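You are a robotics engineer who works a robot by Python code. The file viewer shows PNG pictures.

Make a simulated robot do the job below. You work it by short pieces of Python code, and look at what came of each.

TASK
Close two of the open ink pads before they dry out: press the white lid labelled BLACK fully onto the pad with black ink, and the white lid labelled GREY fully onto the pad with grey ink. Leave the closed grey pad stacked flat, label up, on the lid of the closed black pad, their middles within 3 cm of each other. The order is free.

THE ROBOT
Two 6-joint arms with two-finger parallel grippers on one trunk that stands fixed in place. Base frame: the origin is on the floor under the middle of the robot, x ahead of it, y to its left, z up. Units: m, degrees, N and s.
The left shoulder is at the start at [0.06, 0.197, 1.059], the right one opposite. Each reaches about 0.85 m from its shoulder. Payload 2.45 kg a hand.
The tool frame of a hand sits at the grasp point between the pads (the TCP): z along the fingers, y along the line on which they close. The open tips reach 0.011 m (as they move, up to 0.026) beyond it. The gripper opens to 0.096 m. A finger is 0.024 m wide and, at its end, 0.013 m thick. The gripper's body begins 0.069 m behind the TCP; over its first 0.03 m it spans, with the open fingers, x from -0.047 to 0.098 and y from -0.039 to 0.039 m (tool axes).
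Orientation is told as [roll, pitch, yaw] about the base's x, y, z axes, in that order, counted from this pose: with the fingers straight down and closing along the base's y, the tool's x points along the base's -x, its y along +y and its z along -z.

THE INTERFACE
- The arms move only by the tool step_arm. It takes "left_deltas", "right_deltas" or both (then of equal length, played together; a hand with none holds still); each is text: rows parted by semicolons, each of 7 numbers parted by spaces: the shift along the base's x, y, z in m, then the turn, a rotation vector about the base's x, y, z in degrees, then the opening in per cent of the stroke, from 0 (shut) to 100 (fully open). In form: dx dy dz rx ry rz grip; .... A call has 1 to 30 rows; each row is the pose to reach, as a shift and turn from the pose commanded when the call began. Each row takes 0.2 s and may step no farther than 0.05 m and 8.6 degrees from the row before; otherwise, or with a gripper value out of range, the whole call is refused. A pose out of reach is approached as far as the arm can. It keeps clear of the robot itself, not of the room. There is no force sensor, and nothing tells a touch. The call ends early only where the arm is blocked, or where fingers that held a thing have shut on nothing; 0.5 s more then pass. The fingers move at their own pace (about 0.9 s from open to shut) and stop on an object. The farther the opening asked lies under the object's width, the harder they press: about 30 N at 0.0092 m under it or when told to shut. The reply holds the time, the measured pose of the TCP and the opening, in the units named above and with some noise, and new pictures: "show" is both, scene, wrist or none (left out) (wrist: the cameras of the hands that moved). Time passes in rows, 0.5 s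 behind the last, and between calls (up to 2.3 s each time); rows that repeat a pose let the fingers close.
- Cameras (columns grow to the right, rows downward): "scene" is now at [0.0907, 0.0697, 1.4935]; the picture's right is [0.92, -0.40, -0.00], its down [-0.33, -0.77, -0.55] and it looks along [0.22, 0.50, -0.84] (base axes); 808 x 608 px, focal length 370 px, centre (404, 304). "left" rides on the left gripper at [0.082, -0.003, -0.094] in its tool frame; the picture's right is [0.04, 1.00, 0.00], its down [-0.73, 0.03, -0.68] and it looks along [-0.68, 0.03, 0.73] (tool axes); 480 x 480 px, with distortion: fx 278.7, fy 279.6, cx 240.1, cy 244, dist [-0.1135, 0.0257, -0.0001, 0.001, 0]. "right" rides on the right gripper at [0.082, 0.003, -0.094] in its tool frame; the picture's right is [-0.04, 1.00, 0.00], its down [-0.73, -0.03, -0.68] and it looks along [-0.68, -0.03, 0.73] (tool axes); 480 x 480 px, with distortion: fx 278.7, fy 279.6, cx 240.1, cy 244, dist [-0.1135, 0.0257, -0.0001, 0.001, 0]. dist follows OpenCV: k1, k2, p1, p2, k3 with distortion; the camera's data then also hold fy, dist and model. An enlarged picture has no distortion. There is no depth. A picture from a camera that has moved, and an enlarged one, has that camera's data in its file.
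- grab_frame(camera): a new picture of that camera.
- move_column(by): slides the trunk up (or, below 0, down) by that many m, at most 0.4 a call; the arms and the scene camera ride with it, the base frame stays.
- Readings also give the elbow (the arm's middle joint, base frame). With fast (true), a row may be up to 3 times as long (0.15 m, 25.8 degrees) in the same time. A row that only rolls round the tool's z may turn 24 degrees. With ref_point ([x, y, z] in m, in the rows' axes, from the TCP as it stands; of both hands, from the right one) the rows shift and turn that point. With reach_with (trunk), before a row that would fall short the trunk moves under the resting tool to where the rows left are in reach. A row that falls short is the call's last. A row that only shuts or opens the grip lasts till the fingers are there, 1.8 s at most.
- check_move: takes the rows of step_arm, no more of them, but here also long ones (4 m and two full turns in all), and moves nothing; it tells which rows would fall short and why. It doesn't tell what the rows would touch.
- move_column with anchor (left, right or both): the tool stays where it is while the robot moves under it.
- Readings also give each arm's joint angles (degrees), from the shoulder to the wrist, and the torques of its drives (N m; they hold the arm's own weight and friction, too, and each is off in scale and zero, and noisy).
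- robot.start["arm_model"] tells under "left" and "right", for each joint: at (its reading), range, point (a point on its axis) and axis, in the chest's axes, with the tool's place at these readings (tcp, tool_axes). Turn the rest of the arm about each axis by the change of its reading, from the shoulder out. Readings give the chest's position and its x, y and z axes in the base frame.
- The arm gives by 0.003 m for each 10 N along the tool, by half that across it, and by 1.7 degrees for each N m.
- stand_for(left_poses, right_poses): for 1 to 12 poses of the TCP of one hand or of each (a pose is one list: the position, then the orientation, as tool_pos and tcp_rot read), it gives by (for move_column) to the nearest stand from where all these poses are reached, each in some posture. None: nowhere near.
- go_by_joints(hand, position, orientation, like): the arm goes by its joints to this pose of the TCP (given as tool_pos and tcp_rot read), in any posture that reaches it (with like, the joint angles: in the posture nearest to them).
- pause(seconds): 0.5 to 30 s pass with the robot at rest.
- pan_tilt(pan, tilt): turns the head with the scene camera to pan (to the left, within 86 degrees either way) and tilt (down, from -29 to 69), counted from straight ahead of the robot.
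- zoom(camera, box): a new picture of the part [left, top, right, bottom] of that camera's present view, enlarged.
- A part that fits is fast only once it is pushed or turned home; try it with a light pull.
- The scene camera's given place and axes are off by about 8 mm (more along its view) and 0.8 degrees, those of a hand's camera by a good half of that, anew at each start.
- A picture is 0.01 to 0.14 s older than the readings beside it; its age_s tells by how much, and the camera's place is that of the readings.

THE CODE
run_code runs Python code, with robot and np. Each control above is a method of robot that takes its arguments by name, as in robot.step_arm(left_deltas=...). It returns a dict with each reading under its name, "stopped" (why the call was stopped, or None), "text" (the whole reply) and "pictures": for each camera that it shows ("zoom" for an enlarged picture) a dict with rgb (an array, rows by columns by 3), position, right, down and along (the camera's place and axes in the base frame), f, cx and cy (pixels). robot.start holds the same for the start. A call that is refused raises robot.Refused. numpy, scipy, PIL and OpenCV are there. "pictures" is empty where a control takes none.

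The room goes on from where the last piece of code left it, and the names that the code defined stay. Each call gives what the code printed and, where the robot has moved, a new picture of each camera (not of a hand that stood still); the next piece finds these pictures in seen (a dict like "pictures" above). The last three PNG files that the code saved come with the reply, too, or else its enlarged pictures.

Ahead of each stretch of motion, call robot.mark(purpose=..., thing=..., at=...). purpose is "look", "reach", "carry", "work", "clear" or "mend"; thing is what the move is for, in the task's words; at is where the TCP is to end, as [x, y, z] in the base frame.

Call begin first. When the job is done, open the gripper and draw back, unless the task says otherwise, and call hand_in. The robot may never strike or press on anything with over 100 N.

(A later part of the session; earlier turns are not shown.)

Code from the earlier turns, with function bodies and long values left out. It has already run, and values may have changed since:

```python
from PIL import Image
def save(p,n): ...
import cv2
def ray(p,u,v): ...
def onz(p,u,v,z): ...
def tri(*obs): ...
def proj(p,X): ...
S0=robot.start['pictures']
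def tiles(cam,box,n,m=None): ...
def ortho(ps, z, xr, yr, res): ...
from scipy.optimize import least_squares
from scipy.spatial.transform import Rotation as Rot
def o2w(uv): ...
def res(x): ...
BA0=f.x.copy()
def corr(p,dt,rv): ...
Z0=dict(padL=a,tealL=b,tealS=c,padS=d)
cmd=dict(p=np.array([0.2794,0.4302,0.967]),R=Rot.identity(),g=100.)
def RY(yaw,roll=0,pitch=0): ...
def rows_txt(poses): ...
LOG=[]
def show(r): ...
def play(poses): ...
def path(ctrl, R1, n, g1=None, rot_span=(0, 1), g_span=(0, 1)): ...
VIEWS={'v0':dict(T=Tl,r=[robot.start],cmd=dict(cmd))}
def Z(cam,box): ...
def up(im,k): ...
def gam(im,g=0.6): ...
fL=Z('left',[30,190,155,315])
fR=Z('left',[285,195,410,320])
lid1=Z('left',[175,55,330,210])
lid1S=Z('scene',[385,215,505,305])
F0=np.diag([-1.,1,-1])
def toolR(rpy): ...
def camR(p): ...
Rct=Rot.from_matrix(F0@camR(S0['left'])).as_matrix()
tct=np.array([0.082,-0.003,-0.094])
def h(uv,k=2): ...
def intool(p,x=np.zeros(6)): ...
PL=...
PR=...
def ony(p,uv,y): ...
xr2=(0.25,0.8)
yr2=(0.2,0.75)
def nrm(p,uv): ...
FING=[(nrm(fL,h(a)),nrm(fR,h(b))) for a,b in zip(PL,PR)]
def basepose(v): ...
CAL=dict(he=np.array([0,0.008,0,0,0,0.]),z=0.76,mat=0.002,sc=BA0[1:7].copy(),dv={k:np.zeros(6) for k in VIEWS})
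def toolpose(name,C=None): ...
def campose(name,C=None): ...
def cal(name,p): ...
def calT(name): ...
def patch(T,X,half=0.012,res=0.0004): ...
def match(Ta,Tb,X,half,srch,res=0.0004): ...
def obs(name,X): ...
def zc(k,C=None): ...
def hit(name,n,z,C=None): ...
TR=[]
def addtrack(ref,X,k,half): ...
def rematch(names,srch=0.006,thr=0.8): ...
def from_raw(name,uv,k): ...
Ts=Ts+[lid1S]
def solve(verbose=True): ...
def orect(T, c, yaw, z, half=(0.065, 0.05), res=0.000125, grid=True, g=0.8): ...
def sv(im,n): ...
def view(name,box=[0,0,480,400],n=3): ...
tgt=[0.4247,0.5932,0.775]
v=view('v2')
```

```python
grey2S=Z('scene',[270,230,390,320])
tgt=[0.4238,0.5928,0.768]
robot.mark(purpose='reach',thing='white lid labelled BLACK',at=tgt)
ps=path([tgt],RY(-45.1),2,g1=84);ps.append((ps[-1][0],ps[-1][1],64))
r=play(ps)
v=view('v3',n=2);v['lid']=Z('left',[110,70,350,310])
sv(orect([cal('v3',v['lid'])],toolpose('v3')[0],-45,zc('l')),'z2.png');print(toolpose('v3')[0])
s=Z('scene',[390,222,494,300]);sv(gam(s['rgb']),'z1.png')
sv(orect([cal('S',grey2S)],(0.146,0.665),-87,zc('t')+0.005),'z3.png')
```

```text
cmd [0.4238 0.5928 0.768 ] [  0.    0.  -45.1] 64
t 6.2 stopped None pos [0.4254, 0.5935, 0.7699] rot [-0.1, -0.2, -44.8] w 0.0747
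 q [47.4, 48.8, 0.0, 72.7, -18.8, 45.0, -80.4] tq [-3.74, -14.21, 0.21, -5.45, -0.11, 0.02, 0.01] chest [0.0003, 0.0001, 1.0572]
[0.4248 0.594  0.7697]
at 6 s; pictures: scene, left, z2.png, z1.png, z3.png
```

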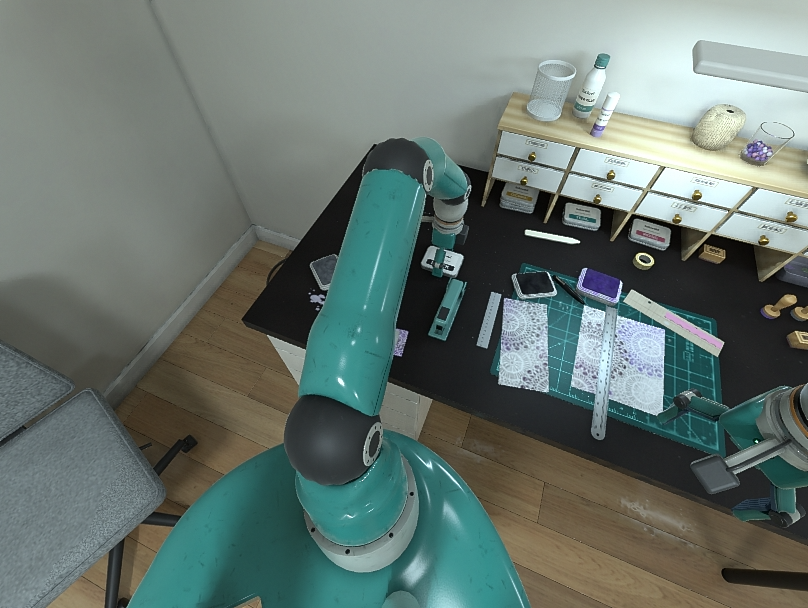

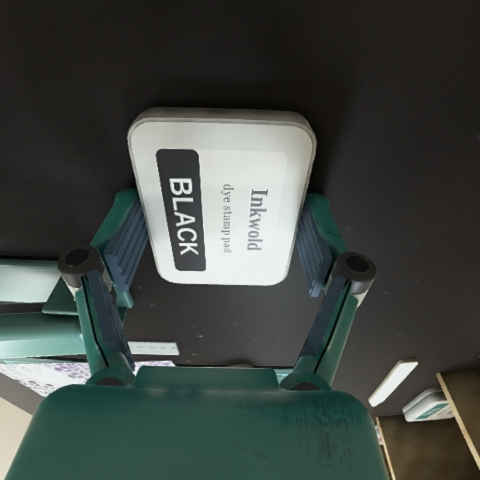

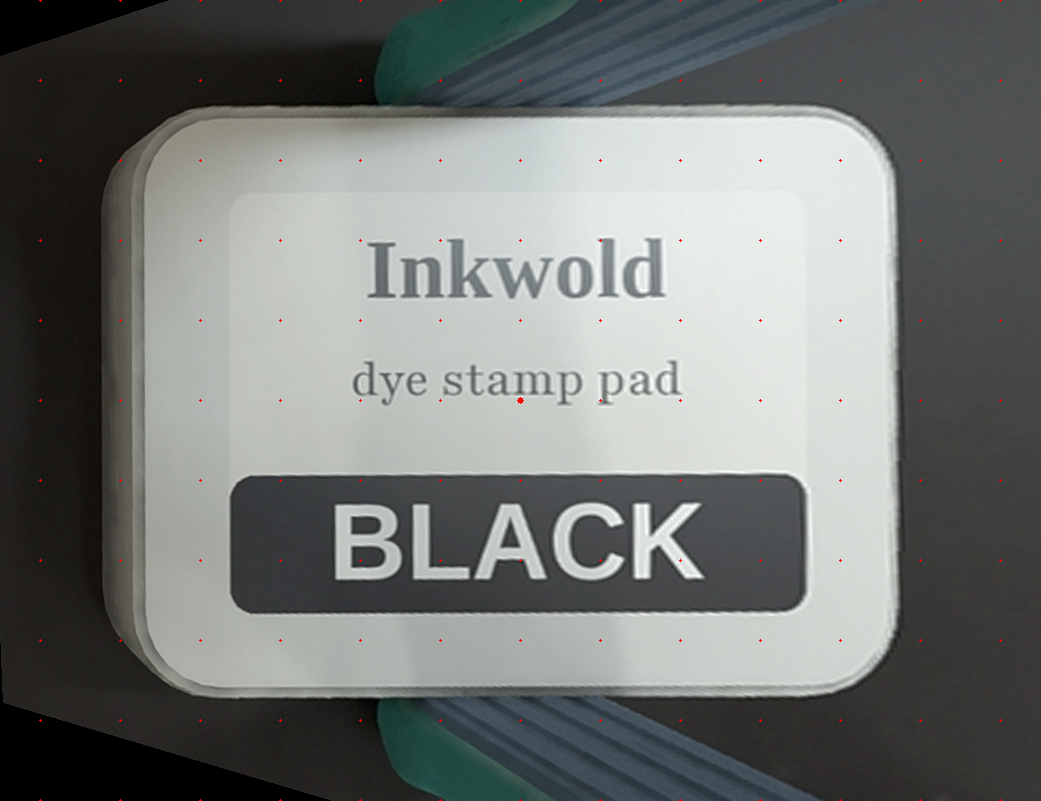

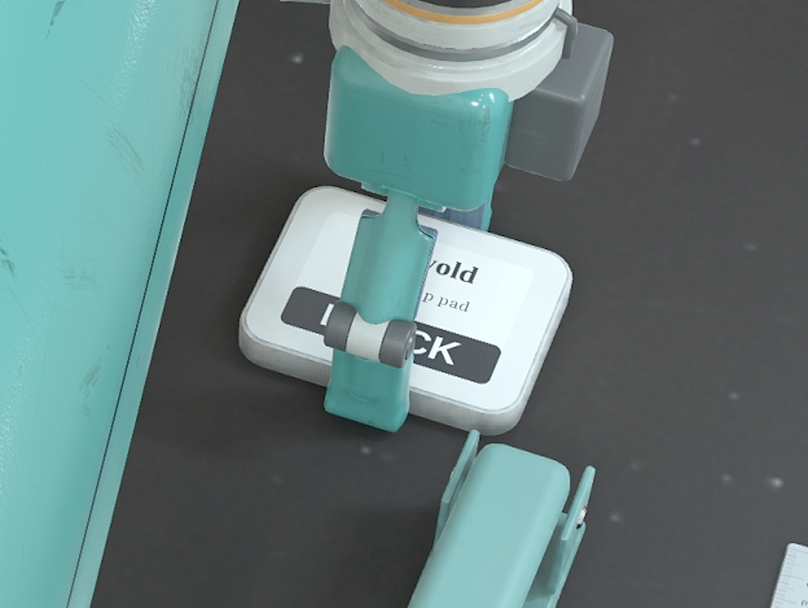

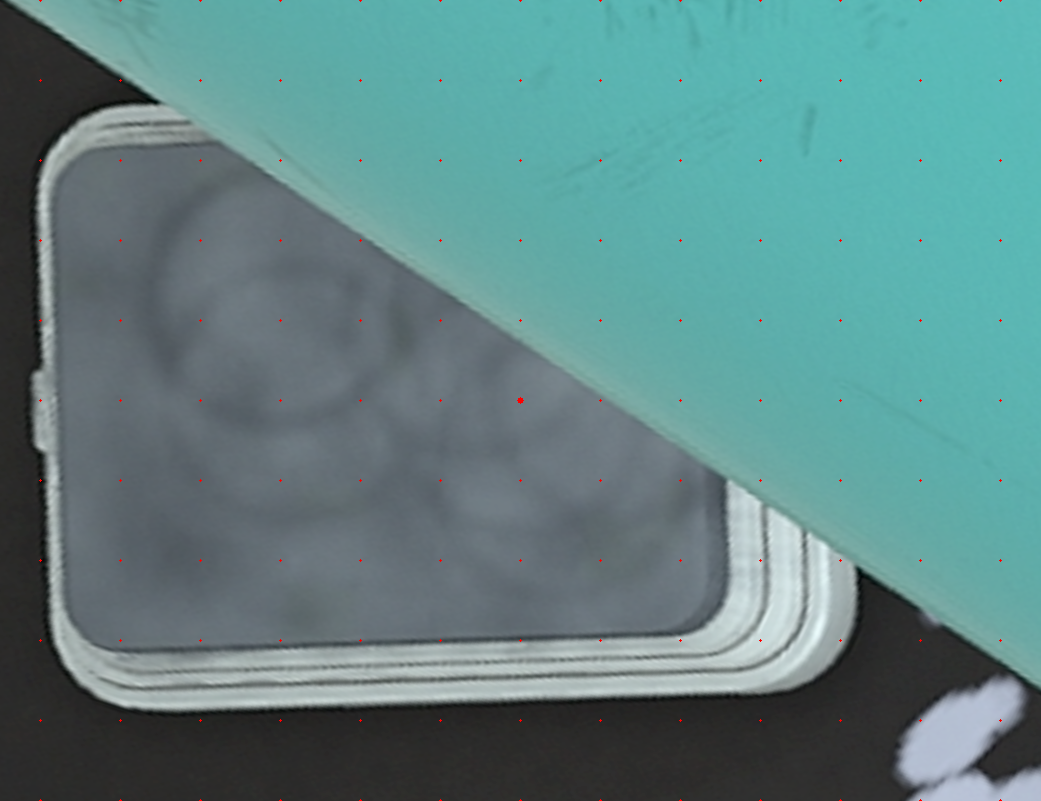

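```python
tgt=[0.5985,0.4378,0.822]
ps=path([[0.424,0.593,0.88],[0.56,0.49,0.89],tgt],RY(-16.6),11,rot_span=(0.15,1))
print(robot.check_move(left_deltas=rows_txt(ps))['text'])
robot.mark(purpose='carry',thing='white lid labelled BLACK',at=tgt)
r=play(ps)
v=view('v4');v['lid']=Z('left',[110,70,350,310]);v['end']=Z('left',[120,0,340,220])
rematch(['S','v0','v1','v2','v4'],0.004);solve()
tp,tR=toolpose('v4');print(tp,Rot.from_matrix(tR@F0).as_euler('xyz',degrees=True))
sv(orect([cal('v4',v['lid'])],tp,-16.5,tp[2]-0.0098),'z1.png')
sv(orect([cal('v4',v['end'])],tp,-16.5,zc('m')+0.0048),'z2.png')
sv(orect([cal('S',Z0['padS'])],tp,-16.5,zc('m')+0.0048),'z3.png')
```

```text
every row is in reach
cmd [0.5985 0.4378 0.822 ] [  0.    0.  -16.6] 64.0
t 8.7 stopped None pos [0.599, 0.4387, 0.8225] rot [-0.1, 0.1, -16.4] w 0.0747
 q [23.2, 59.7, 0.0, 50.8, -20.6, 63.0, -31.4] tq [-5.07, -15.69, 0.27, -6.01, -0.09, -0.09, 0.02] chest [0.0006, 0.0002, 1.0572]
{'S': 33, 'v0': 33, 'v1': 26, 'v2': 9, 'v4': 9}
feat rms 0.07029672179119376 max 0.4190191810882205 fing [ 0.3 -0.2  0.7 -0.3 -0.7  0.9 -0.2  0.3  0.3  0.2 -0.1  0.5  0.4 -0.2
  0.6 -0.3 -0.1  0.4  0.2  0.2 -0.   0.2 -0.   0.1  0.4 -0.1]
he [ 0.0009  0.0083 -0.    ] [-0.1894 -0.3619  0.1589] sd [0.0009 0.0002 0.0014] [0.0595 0.0777 0.1074]
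z,mat,lid [0.7483 0.0031 0.0116] [0.0015 0.0002 0.0003] scene [-0.0009 -0.0049 -0.003 ] [ 0.1843 -0.3499  0.3559]
v0 [ 0.     -0.0002 -0.0004] [-0.0153  0.0086  0.047 ]
v1 [ 0.      0.0002 -0.0004] [-0.003   0.0371 -0.0237]
v2 [-0.0003  0.      0.0002] [ 0.0267 -0.0667 -0.0174]
v3 [0. 0. 0.] [-0.  0.  0.]
v4 [0.0002 0.     0.0006] [-0.0541 -0.0049 -0.0619]
[0.5993 0.4386 0.8231] [ -0.1332   0.082  -16.4855]
at 9 s; pictures: scene, left, z1.png, z2.png, z3.png
```

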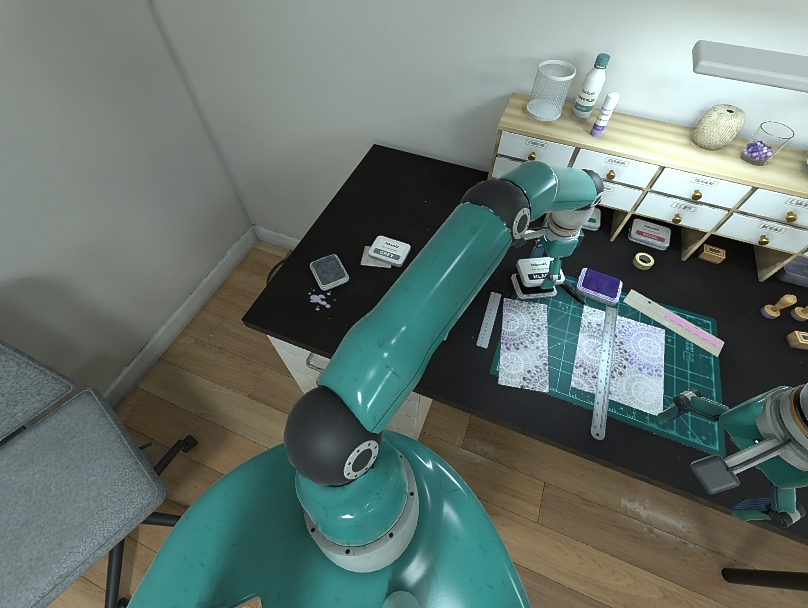

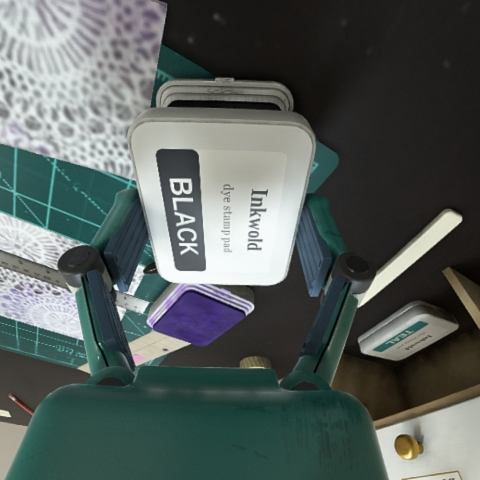

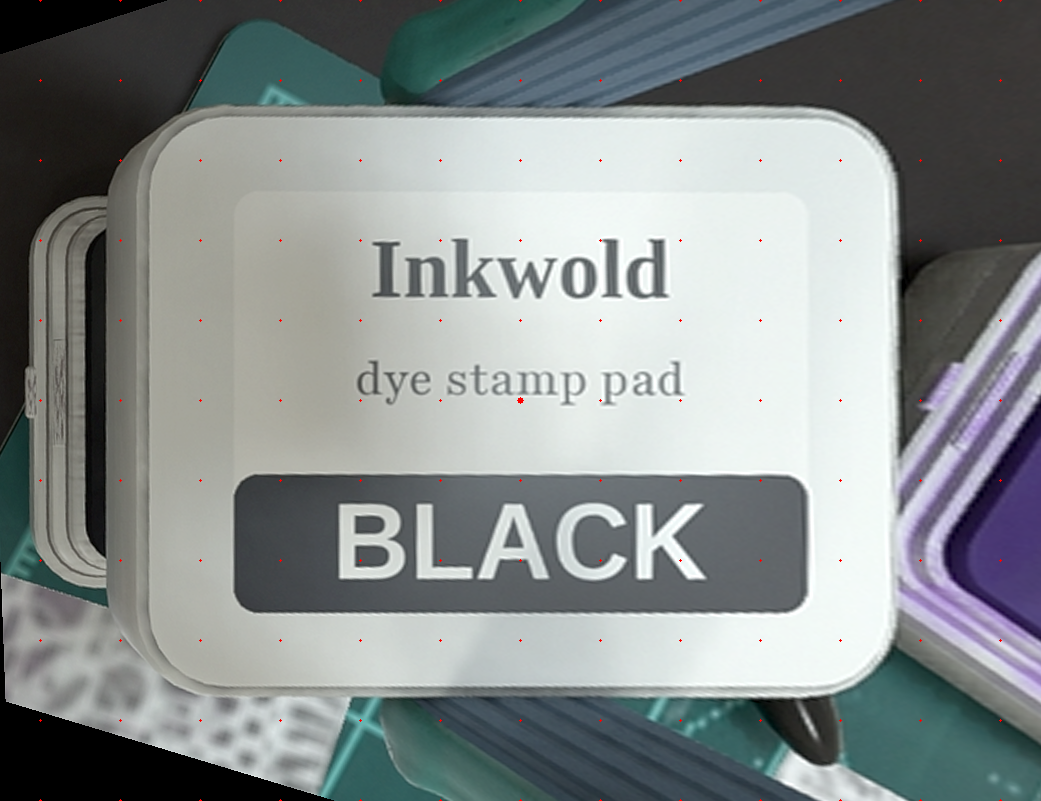

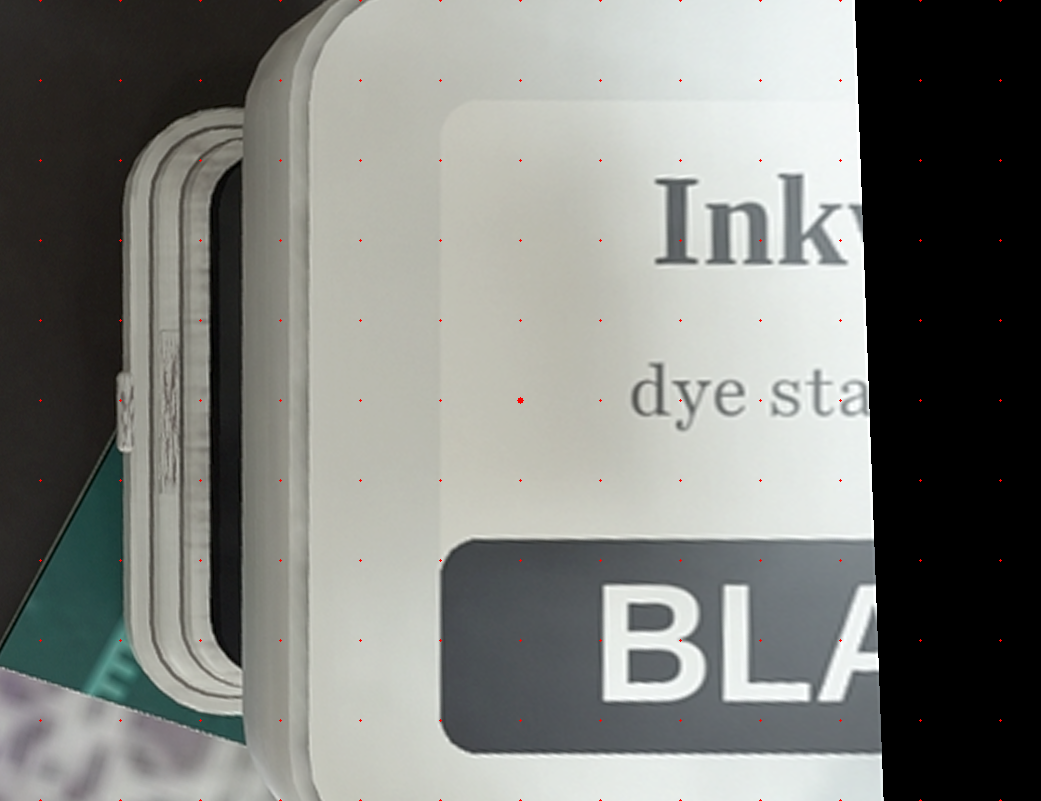

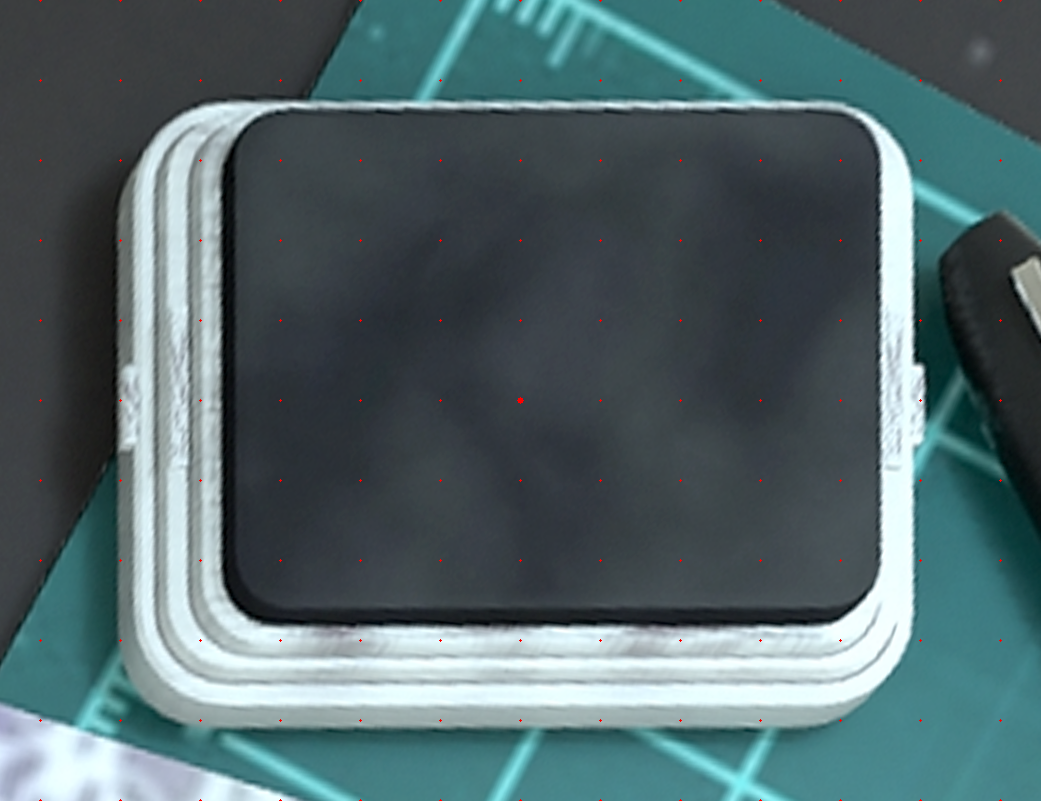

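```python
gpS=Z('scene',[280,238,384,316]);glS=Z('scene',[336,212,440,290])
def loc(yaw,a,b): y=np.radians(yaw);return np.array([a*np.cos(y)-b*np.sin(y),a*np.sin(y)+b*np.cos(y),0])
tgt=cmd['p']+loc(-16.5,0.0001,-0.0009);tgt[2]=0.787
robot.mark(purpose='carry',thing='white lid labelled BLACK',at=list(tgt))
r=play(path([tgt],RY(-16.6),4))
v=view('v5');v['lid']=Z('left',[110,70,350,310]);v['end']=Z('left',[120,10,330,220])
rematch(['S','v0','v1','v2','v4','v5'],0.004);solve()
tp,tR=toolpose('v5');print(tp,Rot.from_matrix(tR@F0).as_euler('xyz',degrees=True))
s=Z('scene',[484,240,588,318])
sv(orect([cal('v5',v['end'])],tp,-16.5,zc('m')+0.0048),'z1.png')
sv(orect([cal('S',s)],tp,-16.5,zc('m')+0.0048),'z2.png')
sv(orect([cal('S',s)],tp,-16.5,tp[2]-0.0098),'z3.png')
```

```text
cmd [0.5983 0.4369 0.787 ] [  0.    0.  -16.6] 64.0
t 9.8 stopped None pos [0.5981, 0.437, 0.7879] rot [-0.2, 0.0, -16.6] w 0.0747
 q [24.2, 63.3, 0.0, 50.3, -21.1, 59.9, -31.1] tq [-5.41, -15.56, 0.27, -5.73, -0.15, -0.1, 0.03] chest [0.0005, 0.0001, 1.0573]
{'S': 33, 'v0': 33, 'v1': 26, 'v2': 9, 'v4': 10, 'v5': 6}
feat rms 0.19359681942936838 max 2.2911650134769257 fing [ 0.4 -0.1  0.8 -0.3 -0.7  1.  -0.1  0.3  0.4  0.4 -0.1  0.6  0.5 -0.1
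  0.7 -0.2 -0.1  0.5  0.2  0.3  0.   0.2  0.   0.1  0.1 -0.1]
he [ 0.0004  0.0084 -0.0001] [-0.1824 -0.3302  0.2291] sd [0.0008 0.0002 0.0014] [0.0581 0.0705 0.0975]
z,mat,lid [0.7484 0.0031 0.0116] [0.0015 0.0001 0.0003] scene [-0.0004 -0.0048 -0.0032] [ 0.2027 -0.3085  0.2927]
v0 [-0.0001 -0.0002 -0.0003] [-0.0184  0.0091  0.0334]
v1 [ 0.0001  0.0001 -0.0004] [-0.0257  0.016  -0.0398]
v2 [-0.0002 -0.0001  0.0003] [ 0.0094 -0.0791 -0.0255]
v3 [-0.  0.  0.] [ 0. -0. -0.]
v4 [-0.     -0.0002  0.0006] [-0.0695  0.0104 -0.0434]
v5 [ 0.0003  0.0004 -0.0002] [0.0494 0.0303 0.0035]
[0.5982 0.4368 0.7874] [ -0.1468   0.0389 -16.5476]
at 10 s; pictures: scene, left, z1.png, z2.png, z3.png
```

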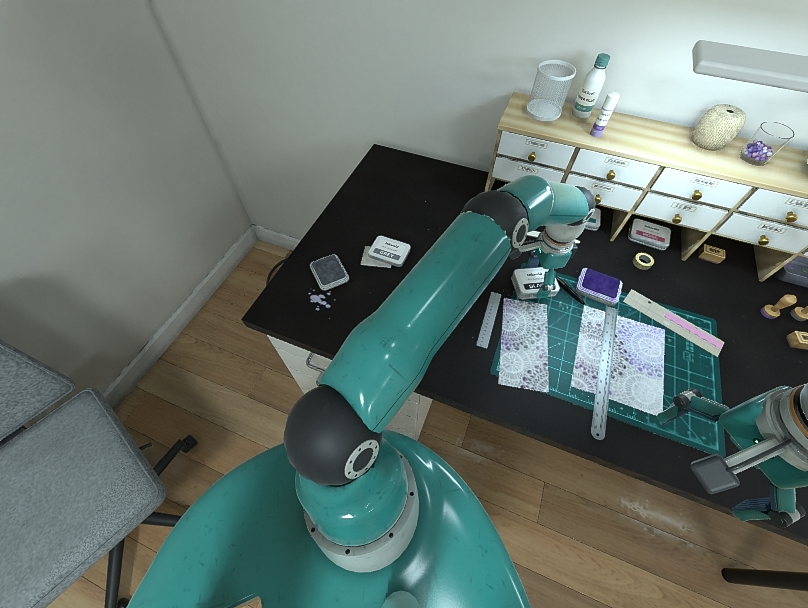

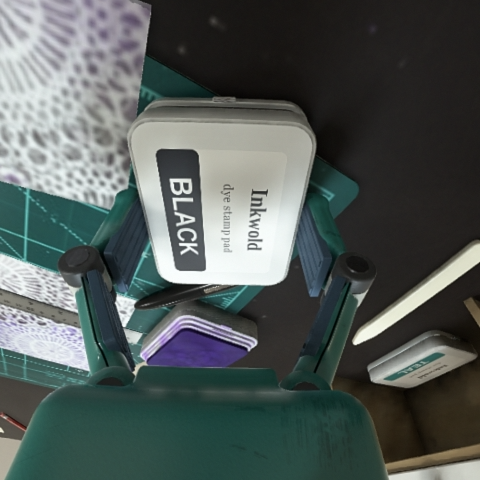

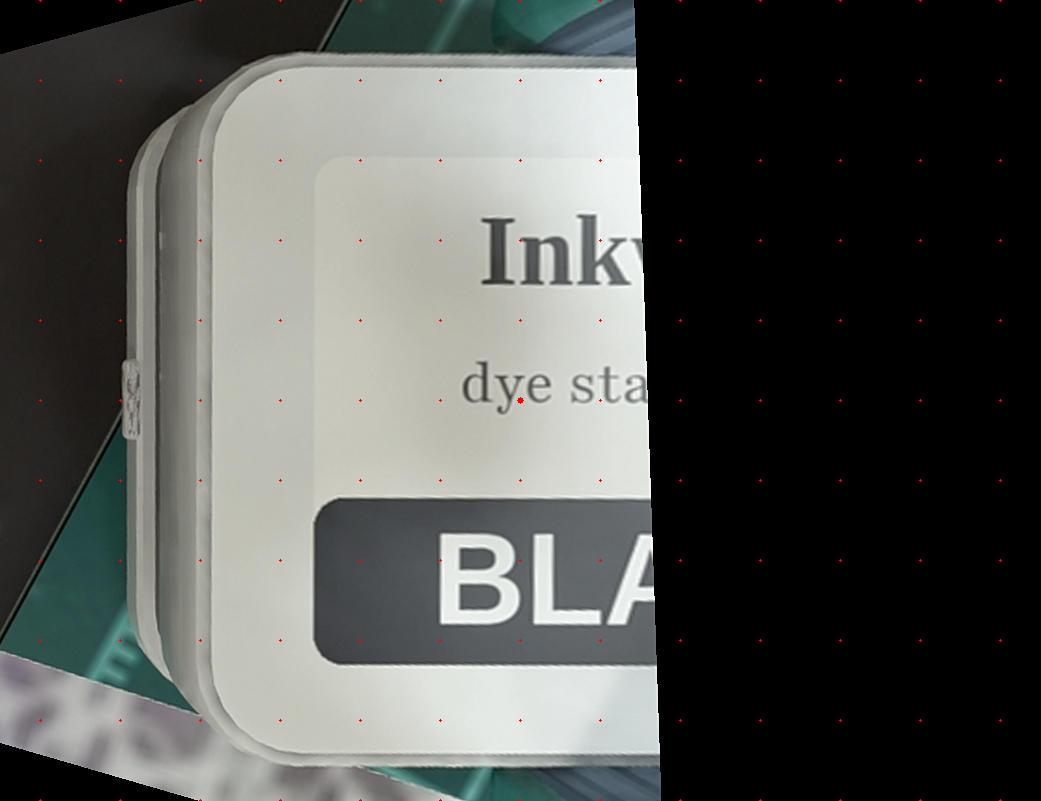

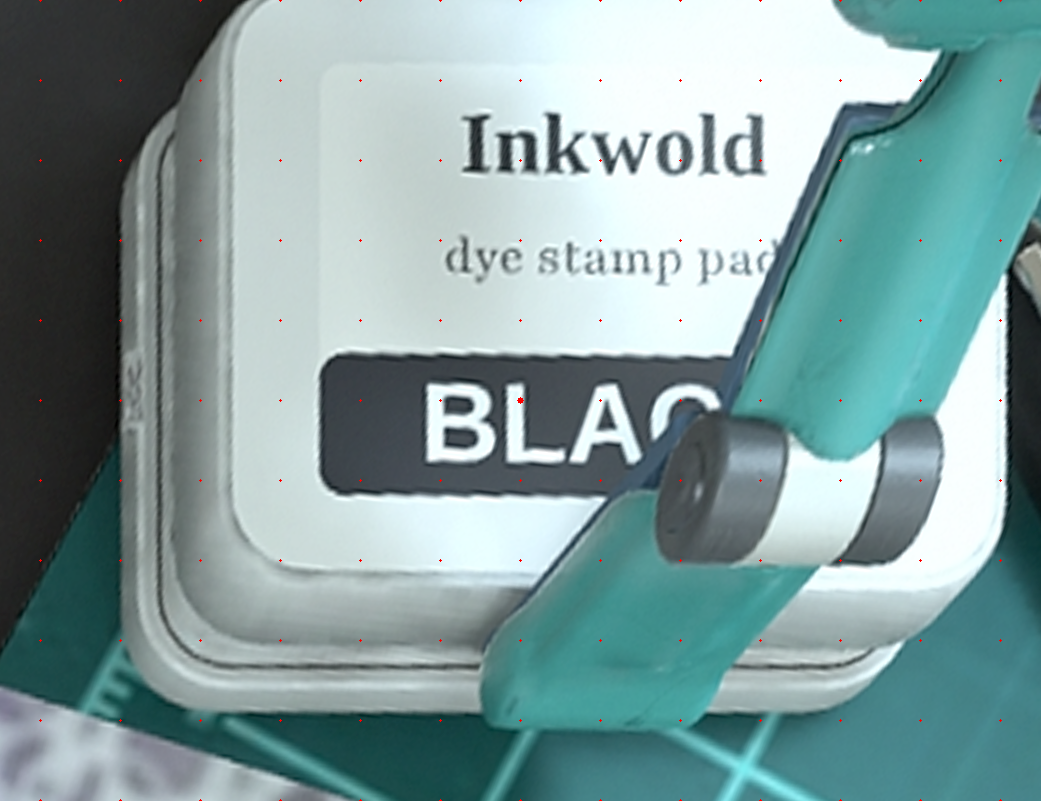

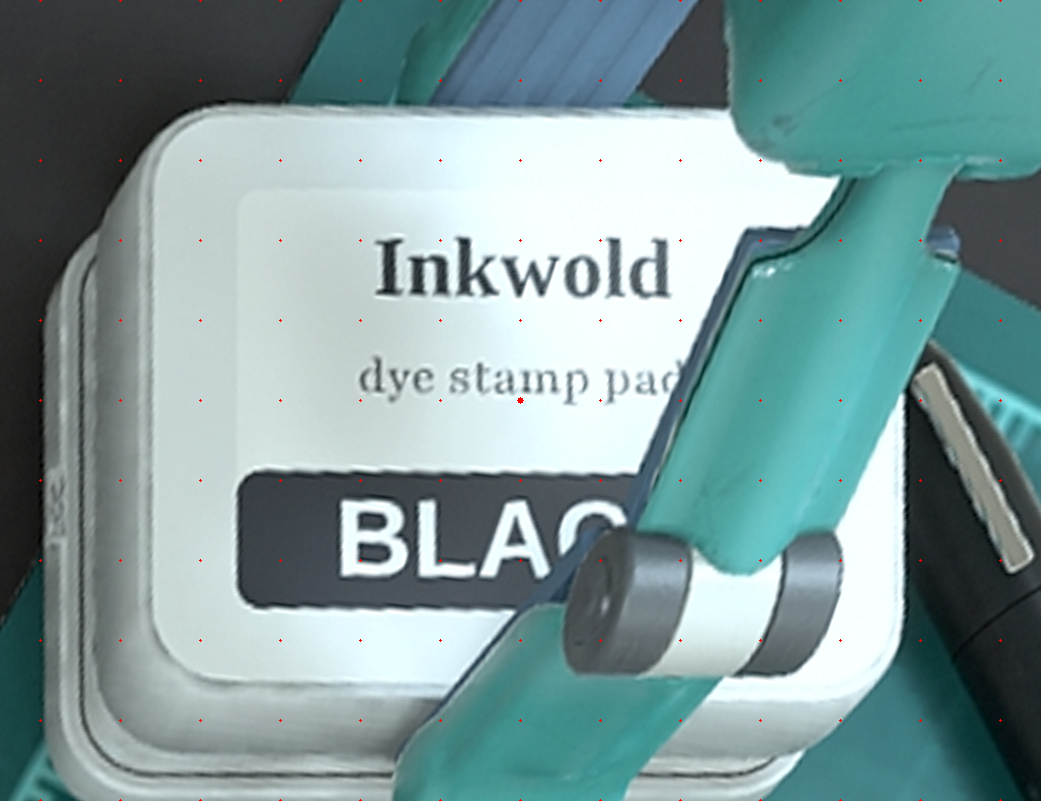

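```python
from scipy.ndimage import map_coordinates,gaussian_filter
def gray(p): return cv2.cvtColor(p['rgb'],cv2.COLOR_RGB2GRAY).astype(float)
# straight edges on the lid's top, in the lid's frame (m): (point a, point b, normal from dark to bright)
LX,LY=0.0465,0.0354;BX,B0,B1=0.03595,-0.0091,-0.0263
LE=[((-.03,B0),(.03,B0),(0,1)),((-.03,B1),(.03,B1),(0,-1)),((-BX,-.013),(-BX,-.022),(-1,0)),((BX,-.013),(BX,-.022),(1,0)),
    ((-.033,LY),(.033,LY),(0,-1)),((-.033,-LY),(.033,-LY),(0,1)),((-LX,-.023),(-LX,.023),(1,0))]
def fitlid(p,c,rpy,srch=0.0012):
    G=gaussian_filter(gray(p),0.7);x=np.r_[c,np.radians(rpy)]
    for it in range(3):
        R=Rot.from_euler('xyz',x[3:]);O=[]
        for a,b,n in LE:
            n=np.r_[n,0.]
            for s in np.linspace(0,1,14):
                q=np.r_[np.array(a)*(1-s)+np.array(b)*s,0];ds=np.linspace(-srch,srch,61)
                uv=proj(p,x[:3]+R.apply(q+ds[:,None]*n));g=np.gradient(map_coordinates(G,[uv[:,1],uv[:,0]],order=3,mode='nearest',prefilter=False))
                i=g.argmax()
                if 0<i<60:O.append((q,n,ray(p,*uv[i])[1]))
        Q,N,D=[np.array(k) for k in zip(*O)]
        def fun(x):
            Ri=Rot.from_euler('xyz',x[3:]).inv();o=Ri.apply(p['position']-x[:3]);d=Ri.apply(D);P=o+d*(-o[2]/d[:,2:3])
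            return ((P-Q)*N).sum(1)*1e4
        f=least_squares(fun,x,loss='soft_l1',x_scale=1e-3);x=f.x;srch=0.0007
    return x[:3],np.degrees(x[3:]),round(float(np.std(f.fun)*.1),3)
def inhand(p):
    # axes of the base at yaw 0, origin at the TCP
    q=intool(p,CAL['he'])
    for k in('position','right','down','along'):q[k]=F0@q[k]
    return q
print('v2',fitlid(inhand(VIEWS['v2']['lid']),[0,-0.001,-0.0163],[0,0,0]))
for n in('v3','v4','v5'):print(n,fitlid(inhand(VIEWS[n]['lid']),[0,0,-0.0098],[0,0,0]))
```

```text
v2 (array([ 0.0003, -0.0009, -0.0161]), array([ 0.0804, -0.0162, -0.3491]), 0.026)
v3 (array([ 0.0002, -0.0001, -0.0094]), array([-0.102 ,  0.3862, -0.2144]), 0.027)
v4 (array([ 0.0002, -0.0001, -0.0094]), array([-0.0962,  0.3856, -0.2154]), 0.026)
v5 (array([ 0.0002, -0.0001, -0.0094]), array([-0.0993,  0.3894, -0.2142]), 0.027)
at 10 s; pictures: none, as the robot has not moved
```

```python
for t in TR:t['o'].pop('v5',None)
p1=cmd['p']+loc(-16.5,0.0003,0.0003);R1=RY(-16.35,0.2,-0.4)
def at(p,z): return np.array([p[0],p[1],z])
robot.mark(purpose='work',thing='white lid labelled BLACK',at=list(at(p1,0.7705)))
r=play([(at(p1,z),R1,64) for z in(0.7845,0.781,0.778,0.775,0.7725,0.7705)])
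def inspect(name,box,yaw,zb):
    v=view(name,n=2);v['lid']=Z('left',[110,70,350,310]);v['end']=Z('left',[150,40,300,190]);v['S']=Z('scene',box)
    tp,tR=toolpose(name);print(tp,Rot.from_matrix(tR@F0).as_euler('xyz',degrees=True))
    print('in hand',fitlid(inhand(v['lid']),[0,0,-0.0092],[0,0,0]))
    sv(gam(up(v['end']['rgb'],2),0.8),'z1.png');save(v['S'],'z2.png');return v
v=inspect('v6',[484,240,588,318],-16.5,zc('m')+0.0048)
```

```text
cmd [0.5987 0.4371 0.7705] [  0.2   -0.4  -16.35] 64
t 11.2 stopped None pos [0.5992, 0.4379, 0.7795] rot [0.1, -0.3, -16.6] w 0.0748
 q [24.5, 64.1, 0.0, 50.2, -21.2, 58.5, -31.2] tq [-2.98, -9.18, 0.35, -2.33, 0.04, -0.13, -0.05] chest [-0.0003, -0.0004, 1.0575]
[0.5992 0.4382 0.7798] [  0.1316  -0.3783 -16.532 ]
in hand (array([ 0.0003, -0.0001, -0.0094]), array([-0.0904,  0.4498, -0.2148]), 0.027)
at 11 s; pictures: scene, left, z1.png, z2.png
```

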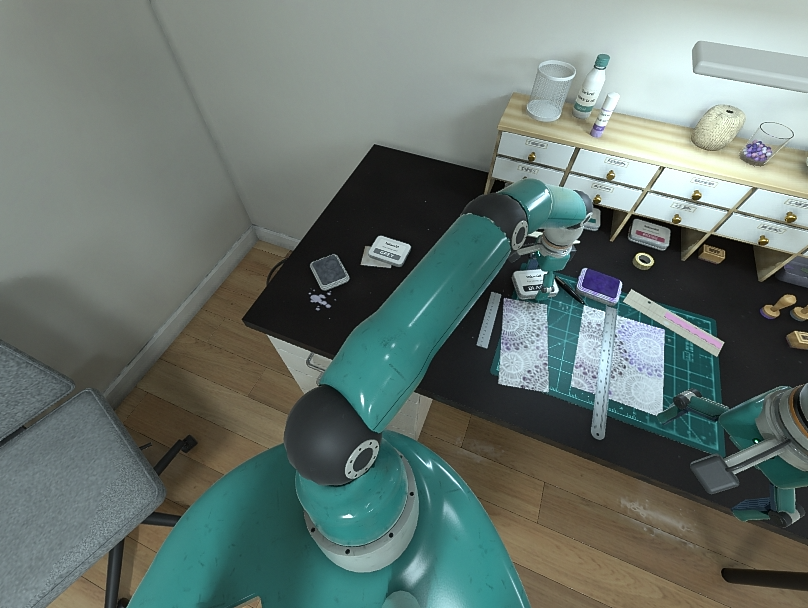

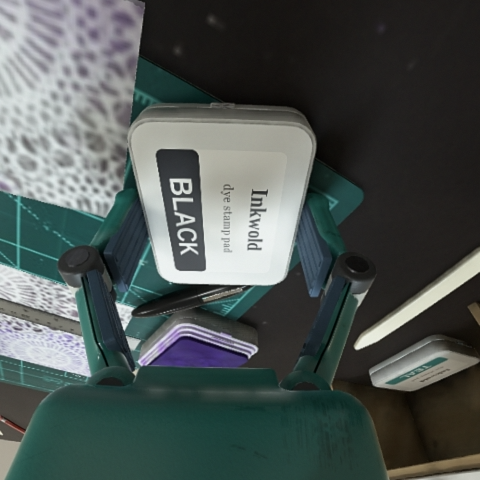

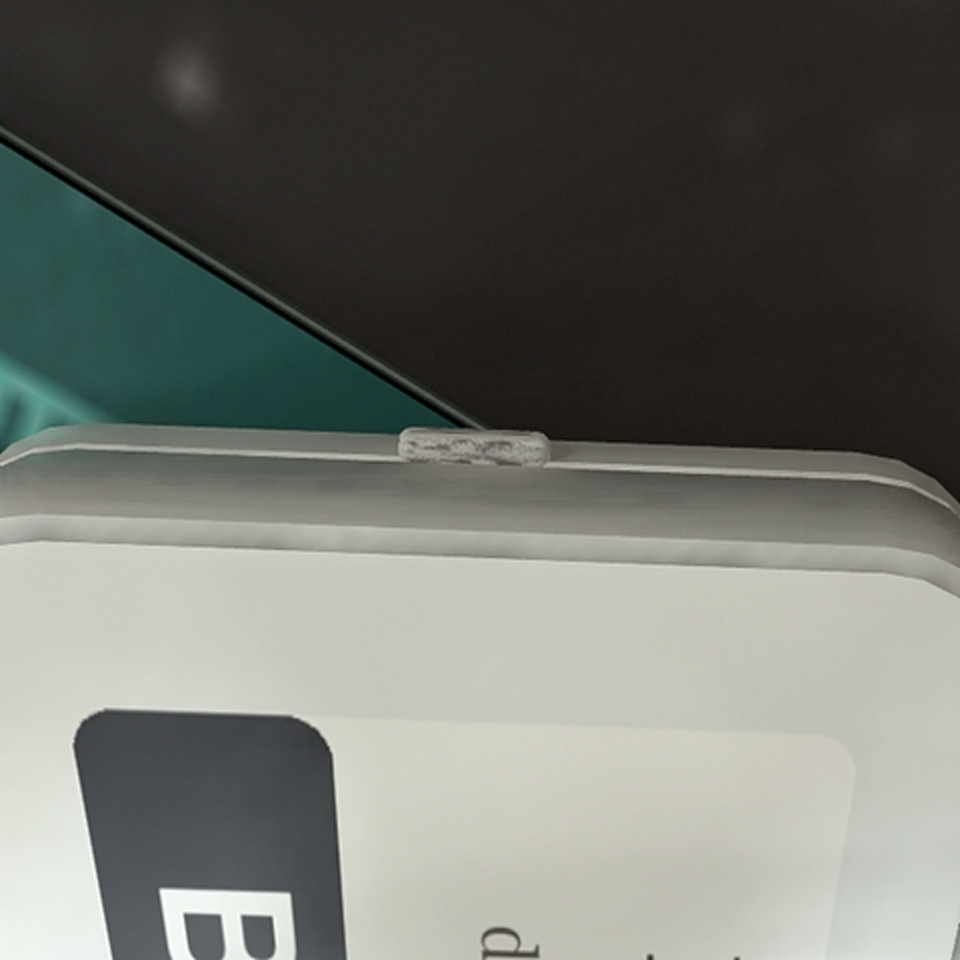

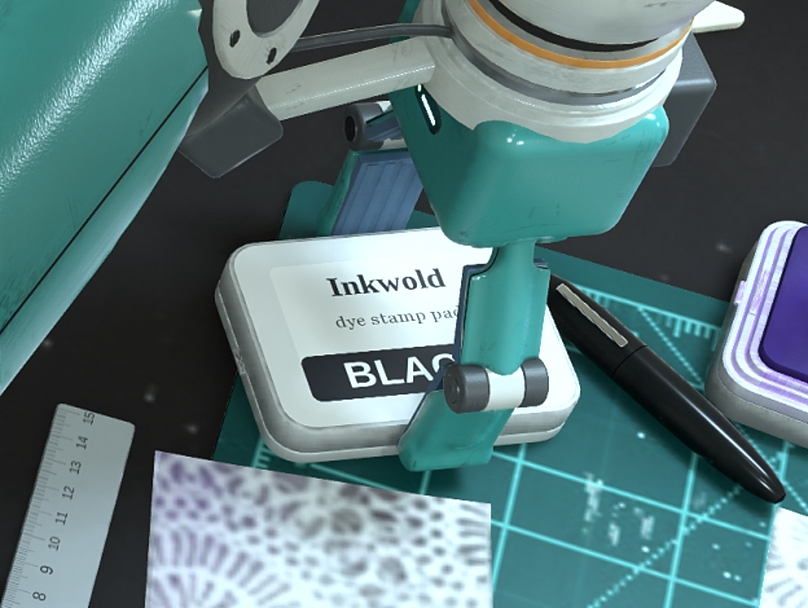

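```python
tp,tR=toolpose('v6')
sv(orect([cal('S',VIEWS['v6']['S'])],tp,-16.5,zc('m')+0.0048,half=(0.07,0.055)),'z1.png')
pc=cal('S',Z0['tealS']);c=onz(pc,603,288,zc('t')+0.0165);print(c)
sv(orect([pc],c,-41,zc('t')+0.0048,half=(0.07,0.06)),'z2.png')
o=campose('S')[0]
for cc,y in((tp,-16.5),(c,-41)):
    d=cc-o;print(d@loc(y,1,0)/(o[2]-.76),d@loc(y,0,1)/(o[2]-.76))
M=robot.start['arm_model']['left']
def jac(q):
    R=Rot.identity();t=np.zeros(3);ax=[];pt=[]
    for i in range(7):
        a=R.apply(M['axis'][i]);p=R.apply(M['point'][i])+t;ax.append(a);pt.append(p)
        Ri=Rot.from_rotvec(a*np.radians(q[i]-M['at'][i]));R=Ri*R;t=Ri.apply(t-p)+p
    tcp=R.apply(M['tcp'])+t
    return np.array([np.cross(a,tcp-p) for a,p in zip(ax,pt)])
def force(r,r0):
    J=jac(r['left_joint angles']);return np.linalg.lstsq(J,np.array(r['left_joint torques'])-r0['left_joint torques'],rcond=None)[0]
print(force(LOG[-1][1],LOG[-2][1]))
```

```text
[0.9818 0.4587 0.7649]
0.5230037090393975 0.688018639883838
0.5674941454713663 1.2077114023030702
[ -1.1534  -0.1919 -11.206 ]
at 11 s; pictures: z1.png, z2.png
```

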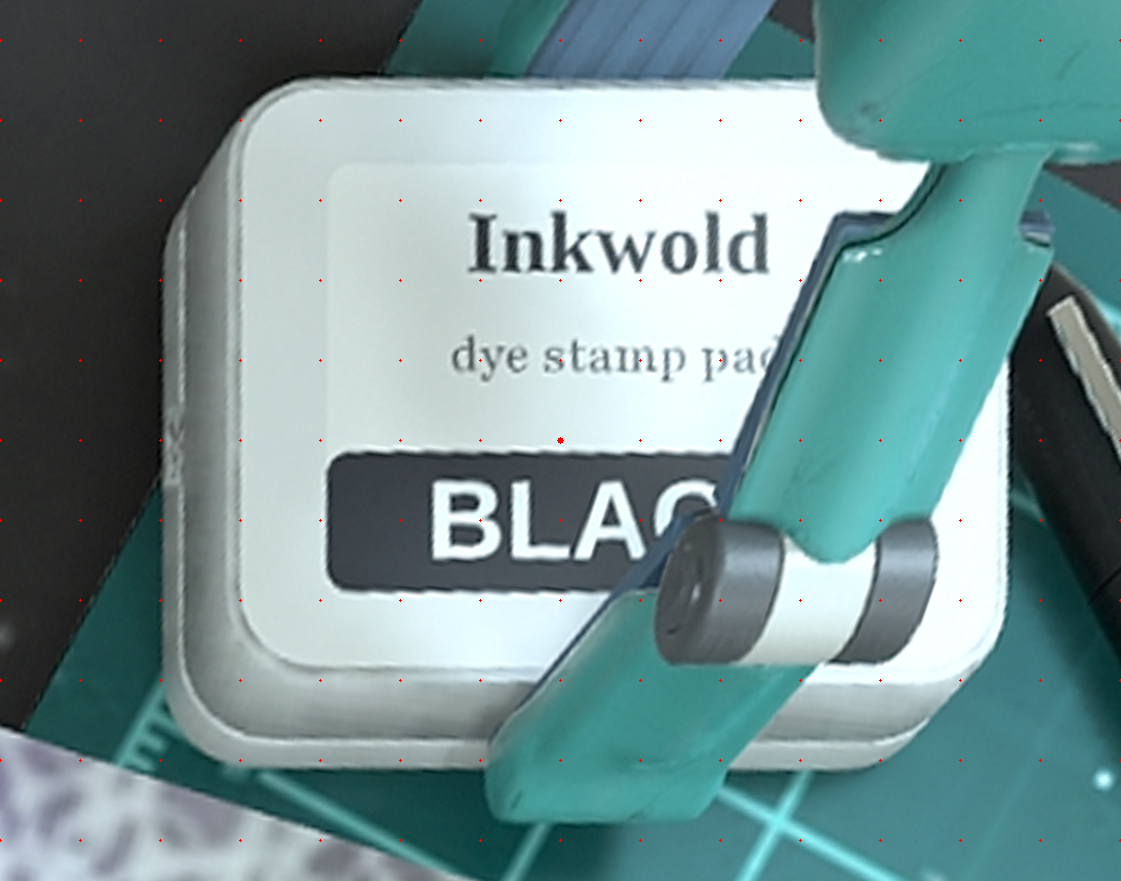

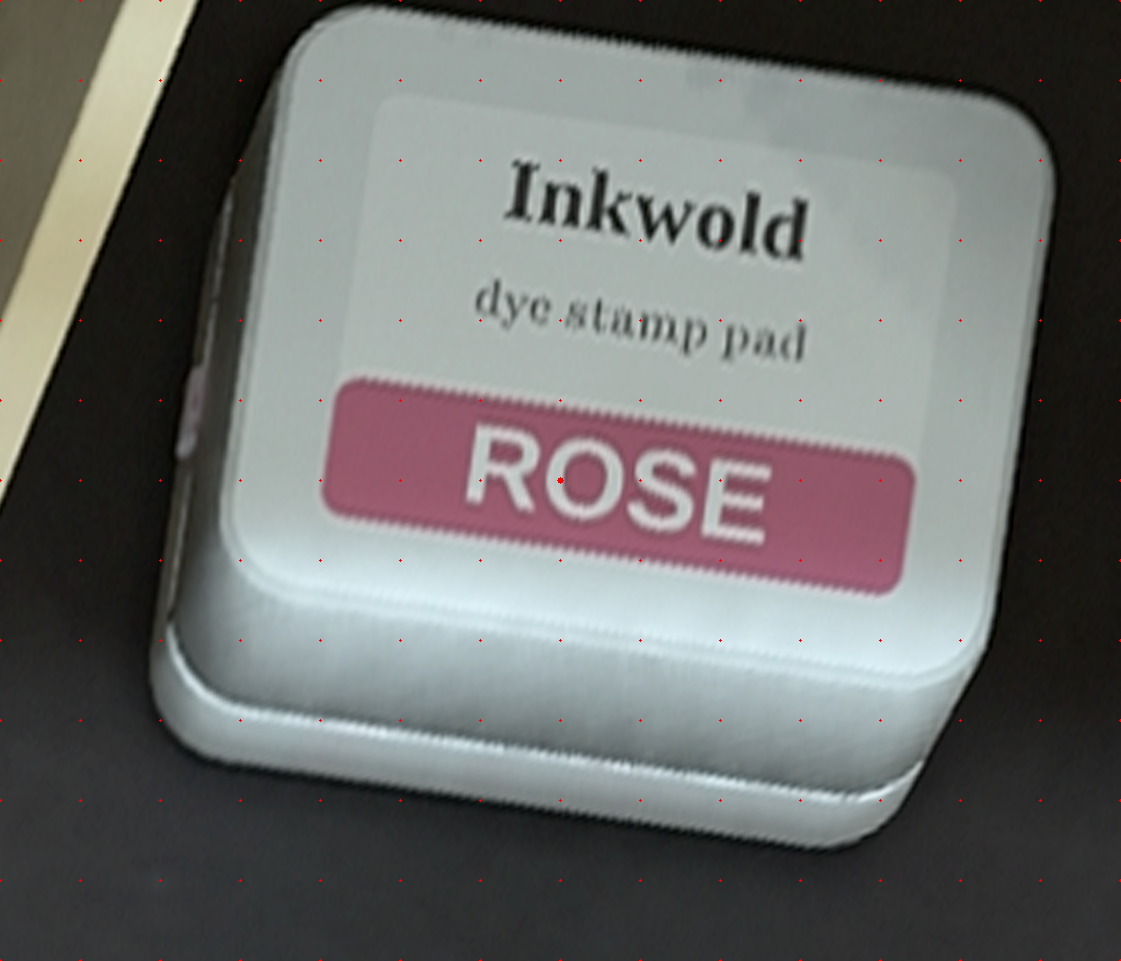

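```python
rfree=LOG[-2][1]
robot.mark(purpose='work',thing='white lid labelled BLACK',at=list(at(p1,0.7645)))
r=play([(at(p1,z),R1,64) for z in(0.7675,0.7645)]);print(force(r,rfree))
print(fitlid(inhand(Z('left',[110,70,350,310])),[0,0,-0.0092],[0,0,0]))
robot.mark(purpose='work',thing='white lid labelled BLACK (light pull)',at=list(at(p1,0.786)))
r=play([(at(p1,z),R1,64) for z in(0.771,0.778,0.783,0.786)]);print(force(r,rfree))
v=inspect('v7',[484,240,588,318],-16.5,0)
```

```text
cmd [0.5987 0.4371 0.7645] [  0.2   -0.4  -16.35] 64
t 12.0 stopped None pos [0.6, 0.4379, 0.7777] rot [0.5, -0.8, -16.5] w 0.0748
 q [24.6, 64.1, 0.0, 50.5, -21.4, 57.8, -31.0] tq [-1.82, -6.5, 0.28, -0.58, -0.14, -0.78, 0.02] chest [-0.0013, -0.0017, 1.057]
[ -0.7257   0.3062 -16.7861]
(array([ 0.0003, -0.    , -0.0089]), array([-0.6634,  0.8169, -0.2595]), 0.025)
cmd [0.5987 0.4371 0.786 ] [  0.2   -0.4  -16.35] 64
t 13.3 stopped None pos [0.5984, 0.4359, 0.787] rot [0.2, -0.5, -16.6] w 0.0748
 q [24.2, 62.8, 0.0, 51.6, -21.4, 58.4, -30.7] tq [-5.41, -15.28, 0.2, -6.35, 0.04, 0.02, -0.06] chest [0.0015, 0.0005, 1.0572]
[ 1.1301  0.3855 -0.7077]
[0.599  0.4362 0.7867] [  0.2294  -0.461  -16.5391]
in hand (array([ 0.0003, -0.    , -0.0089]), array([-0.7319,  0.9269, -0.2711]), 0.021)
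at 13 s; pictures: scene, left, z1.png, z2.png
```

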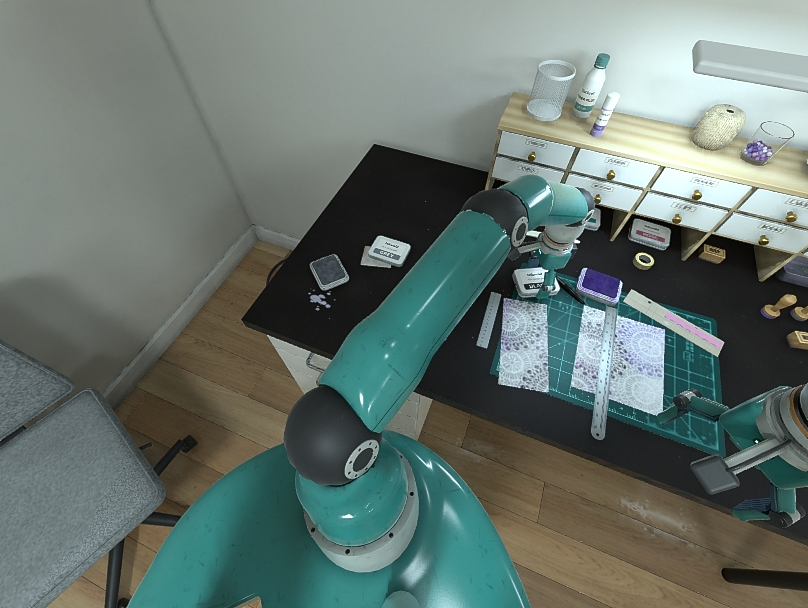

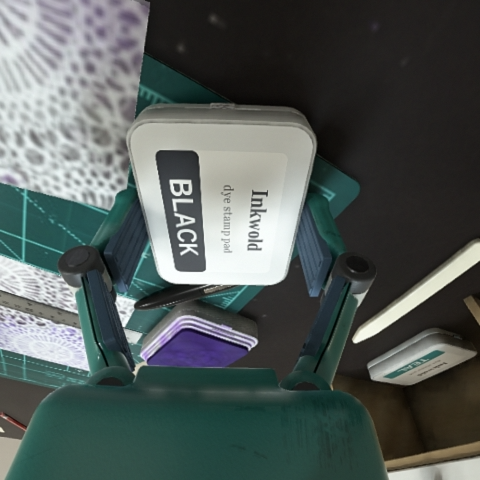

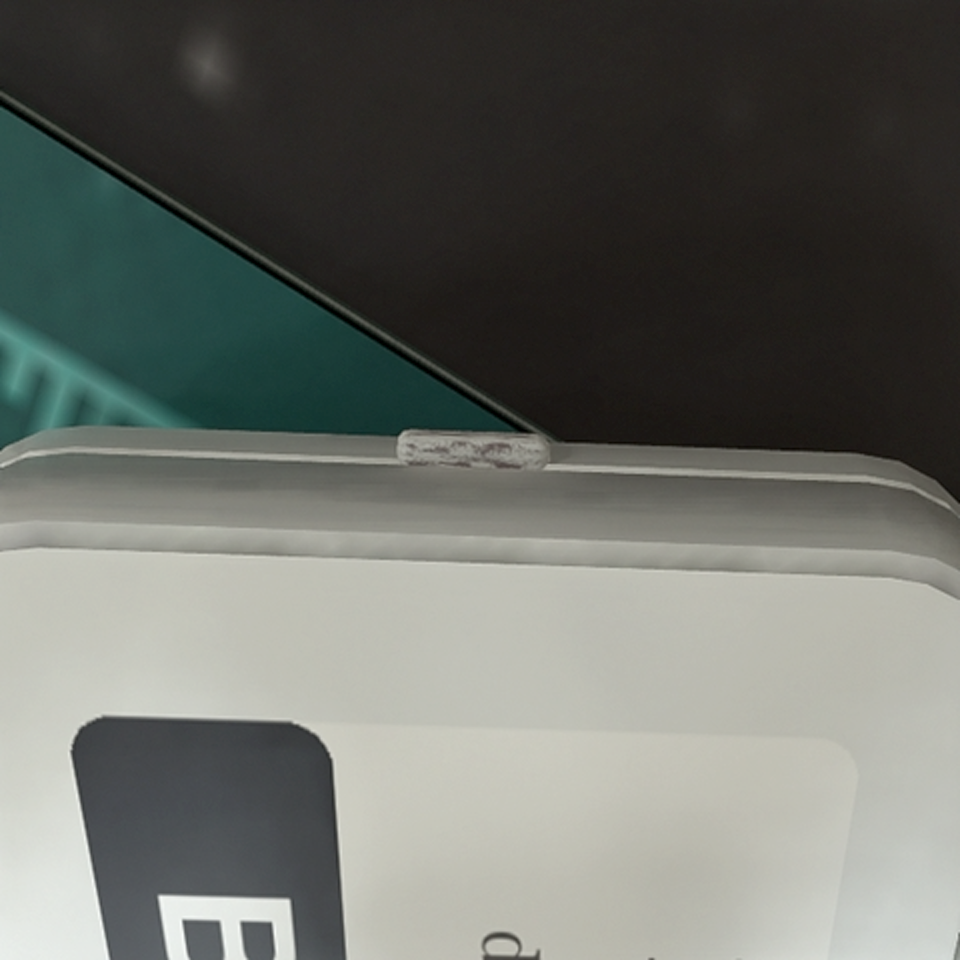

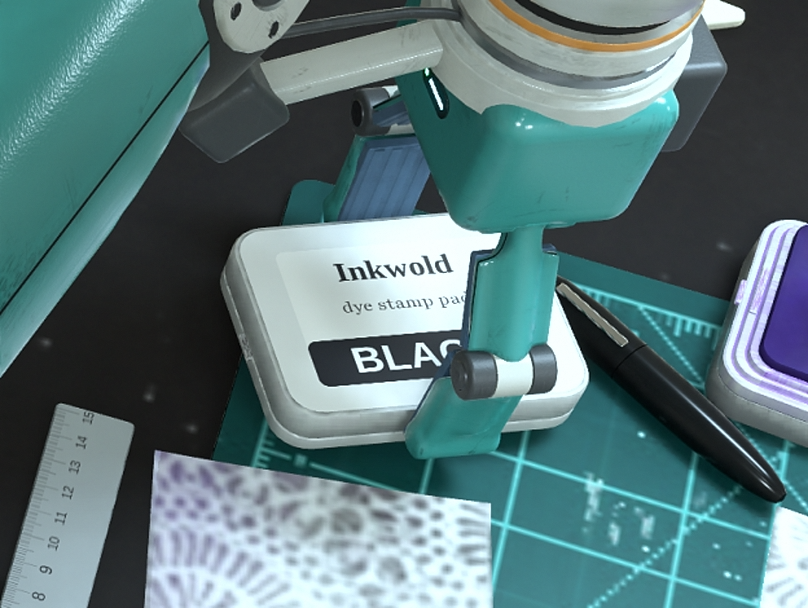

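```python
solve(False)
sv(orect([cal('S',glS)],(0.310,0.677),-46,zc('l')),'z1.png')
sv(orect(calT('v0'),(0.310,0.677),-46,zc('l')),'z2.png')
sv(orect([cal('S',gpS)],(0.145,0.675),-85.3,zc('t')+0.0048),'z3.png')
```

```text
at 13 s; pictures: z1.png, z2.png, z3.png
```

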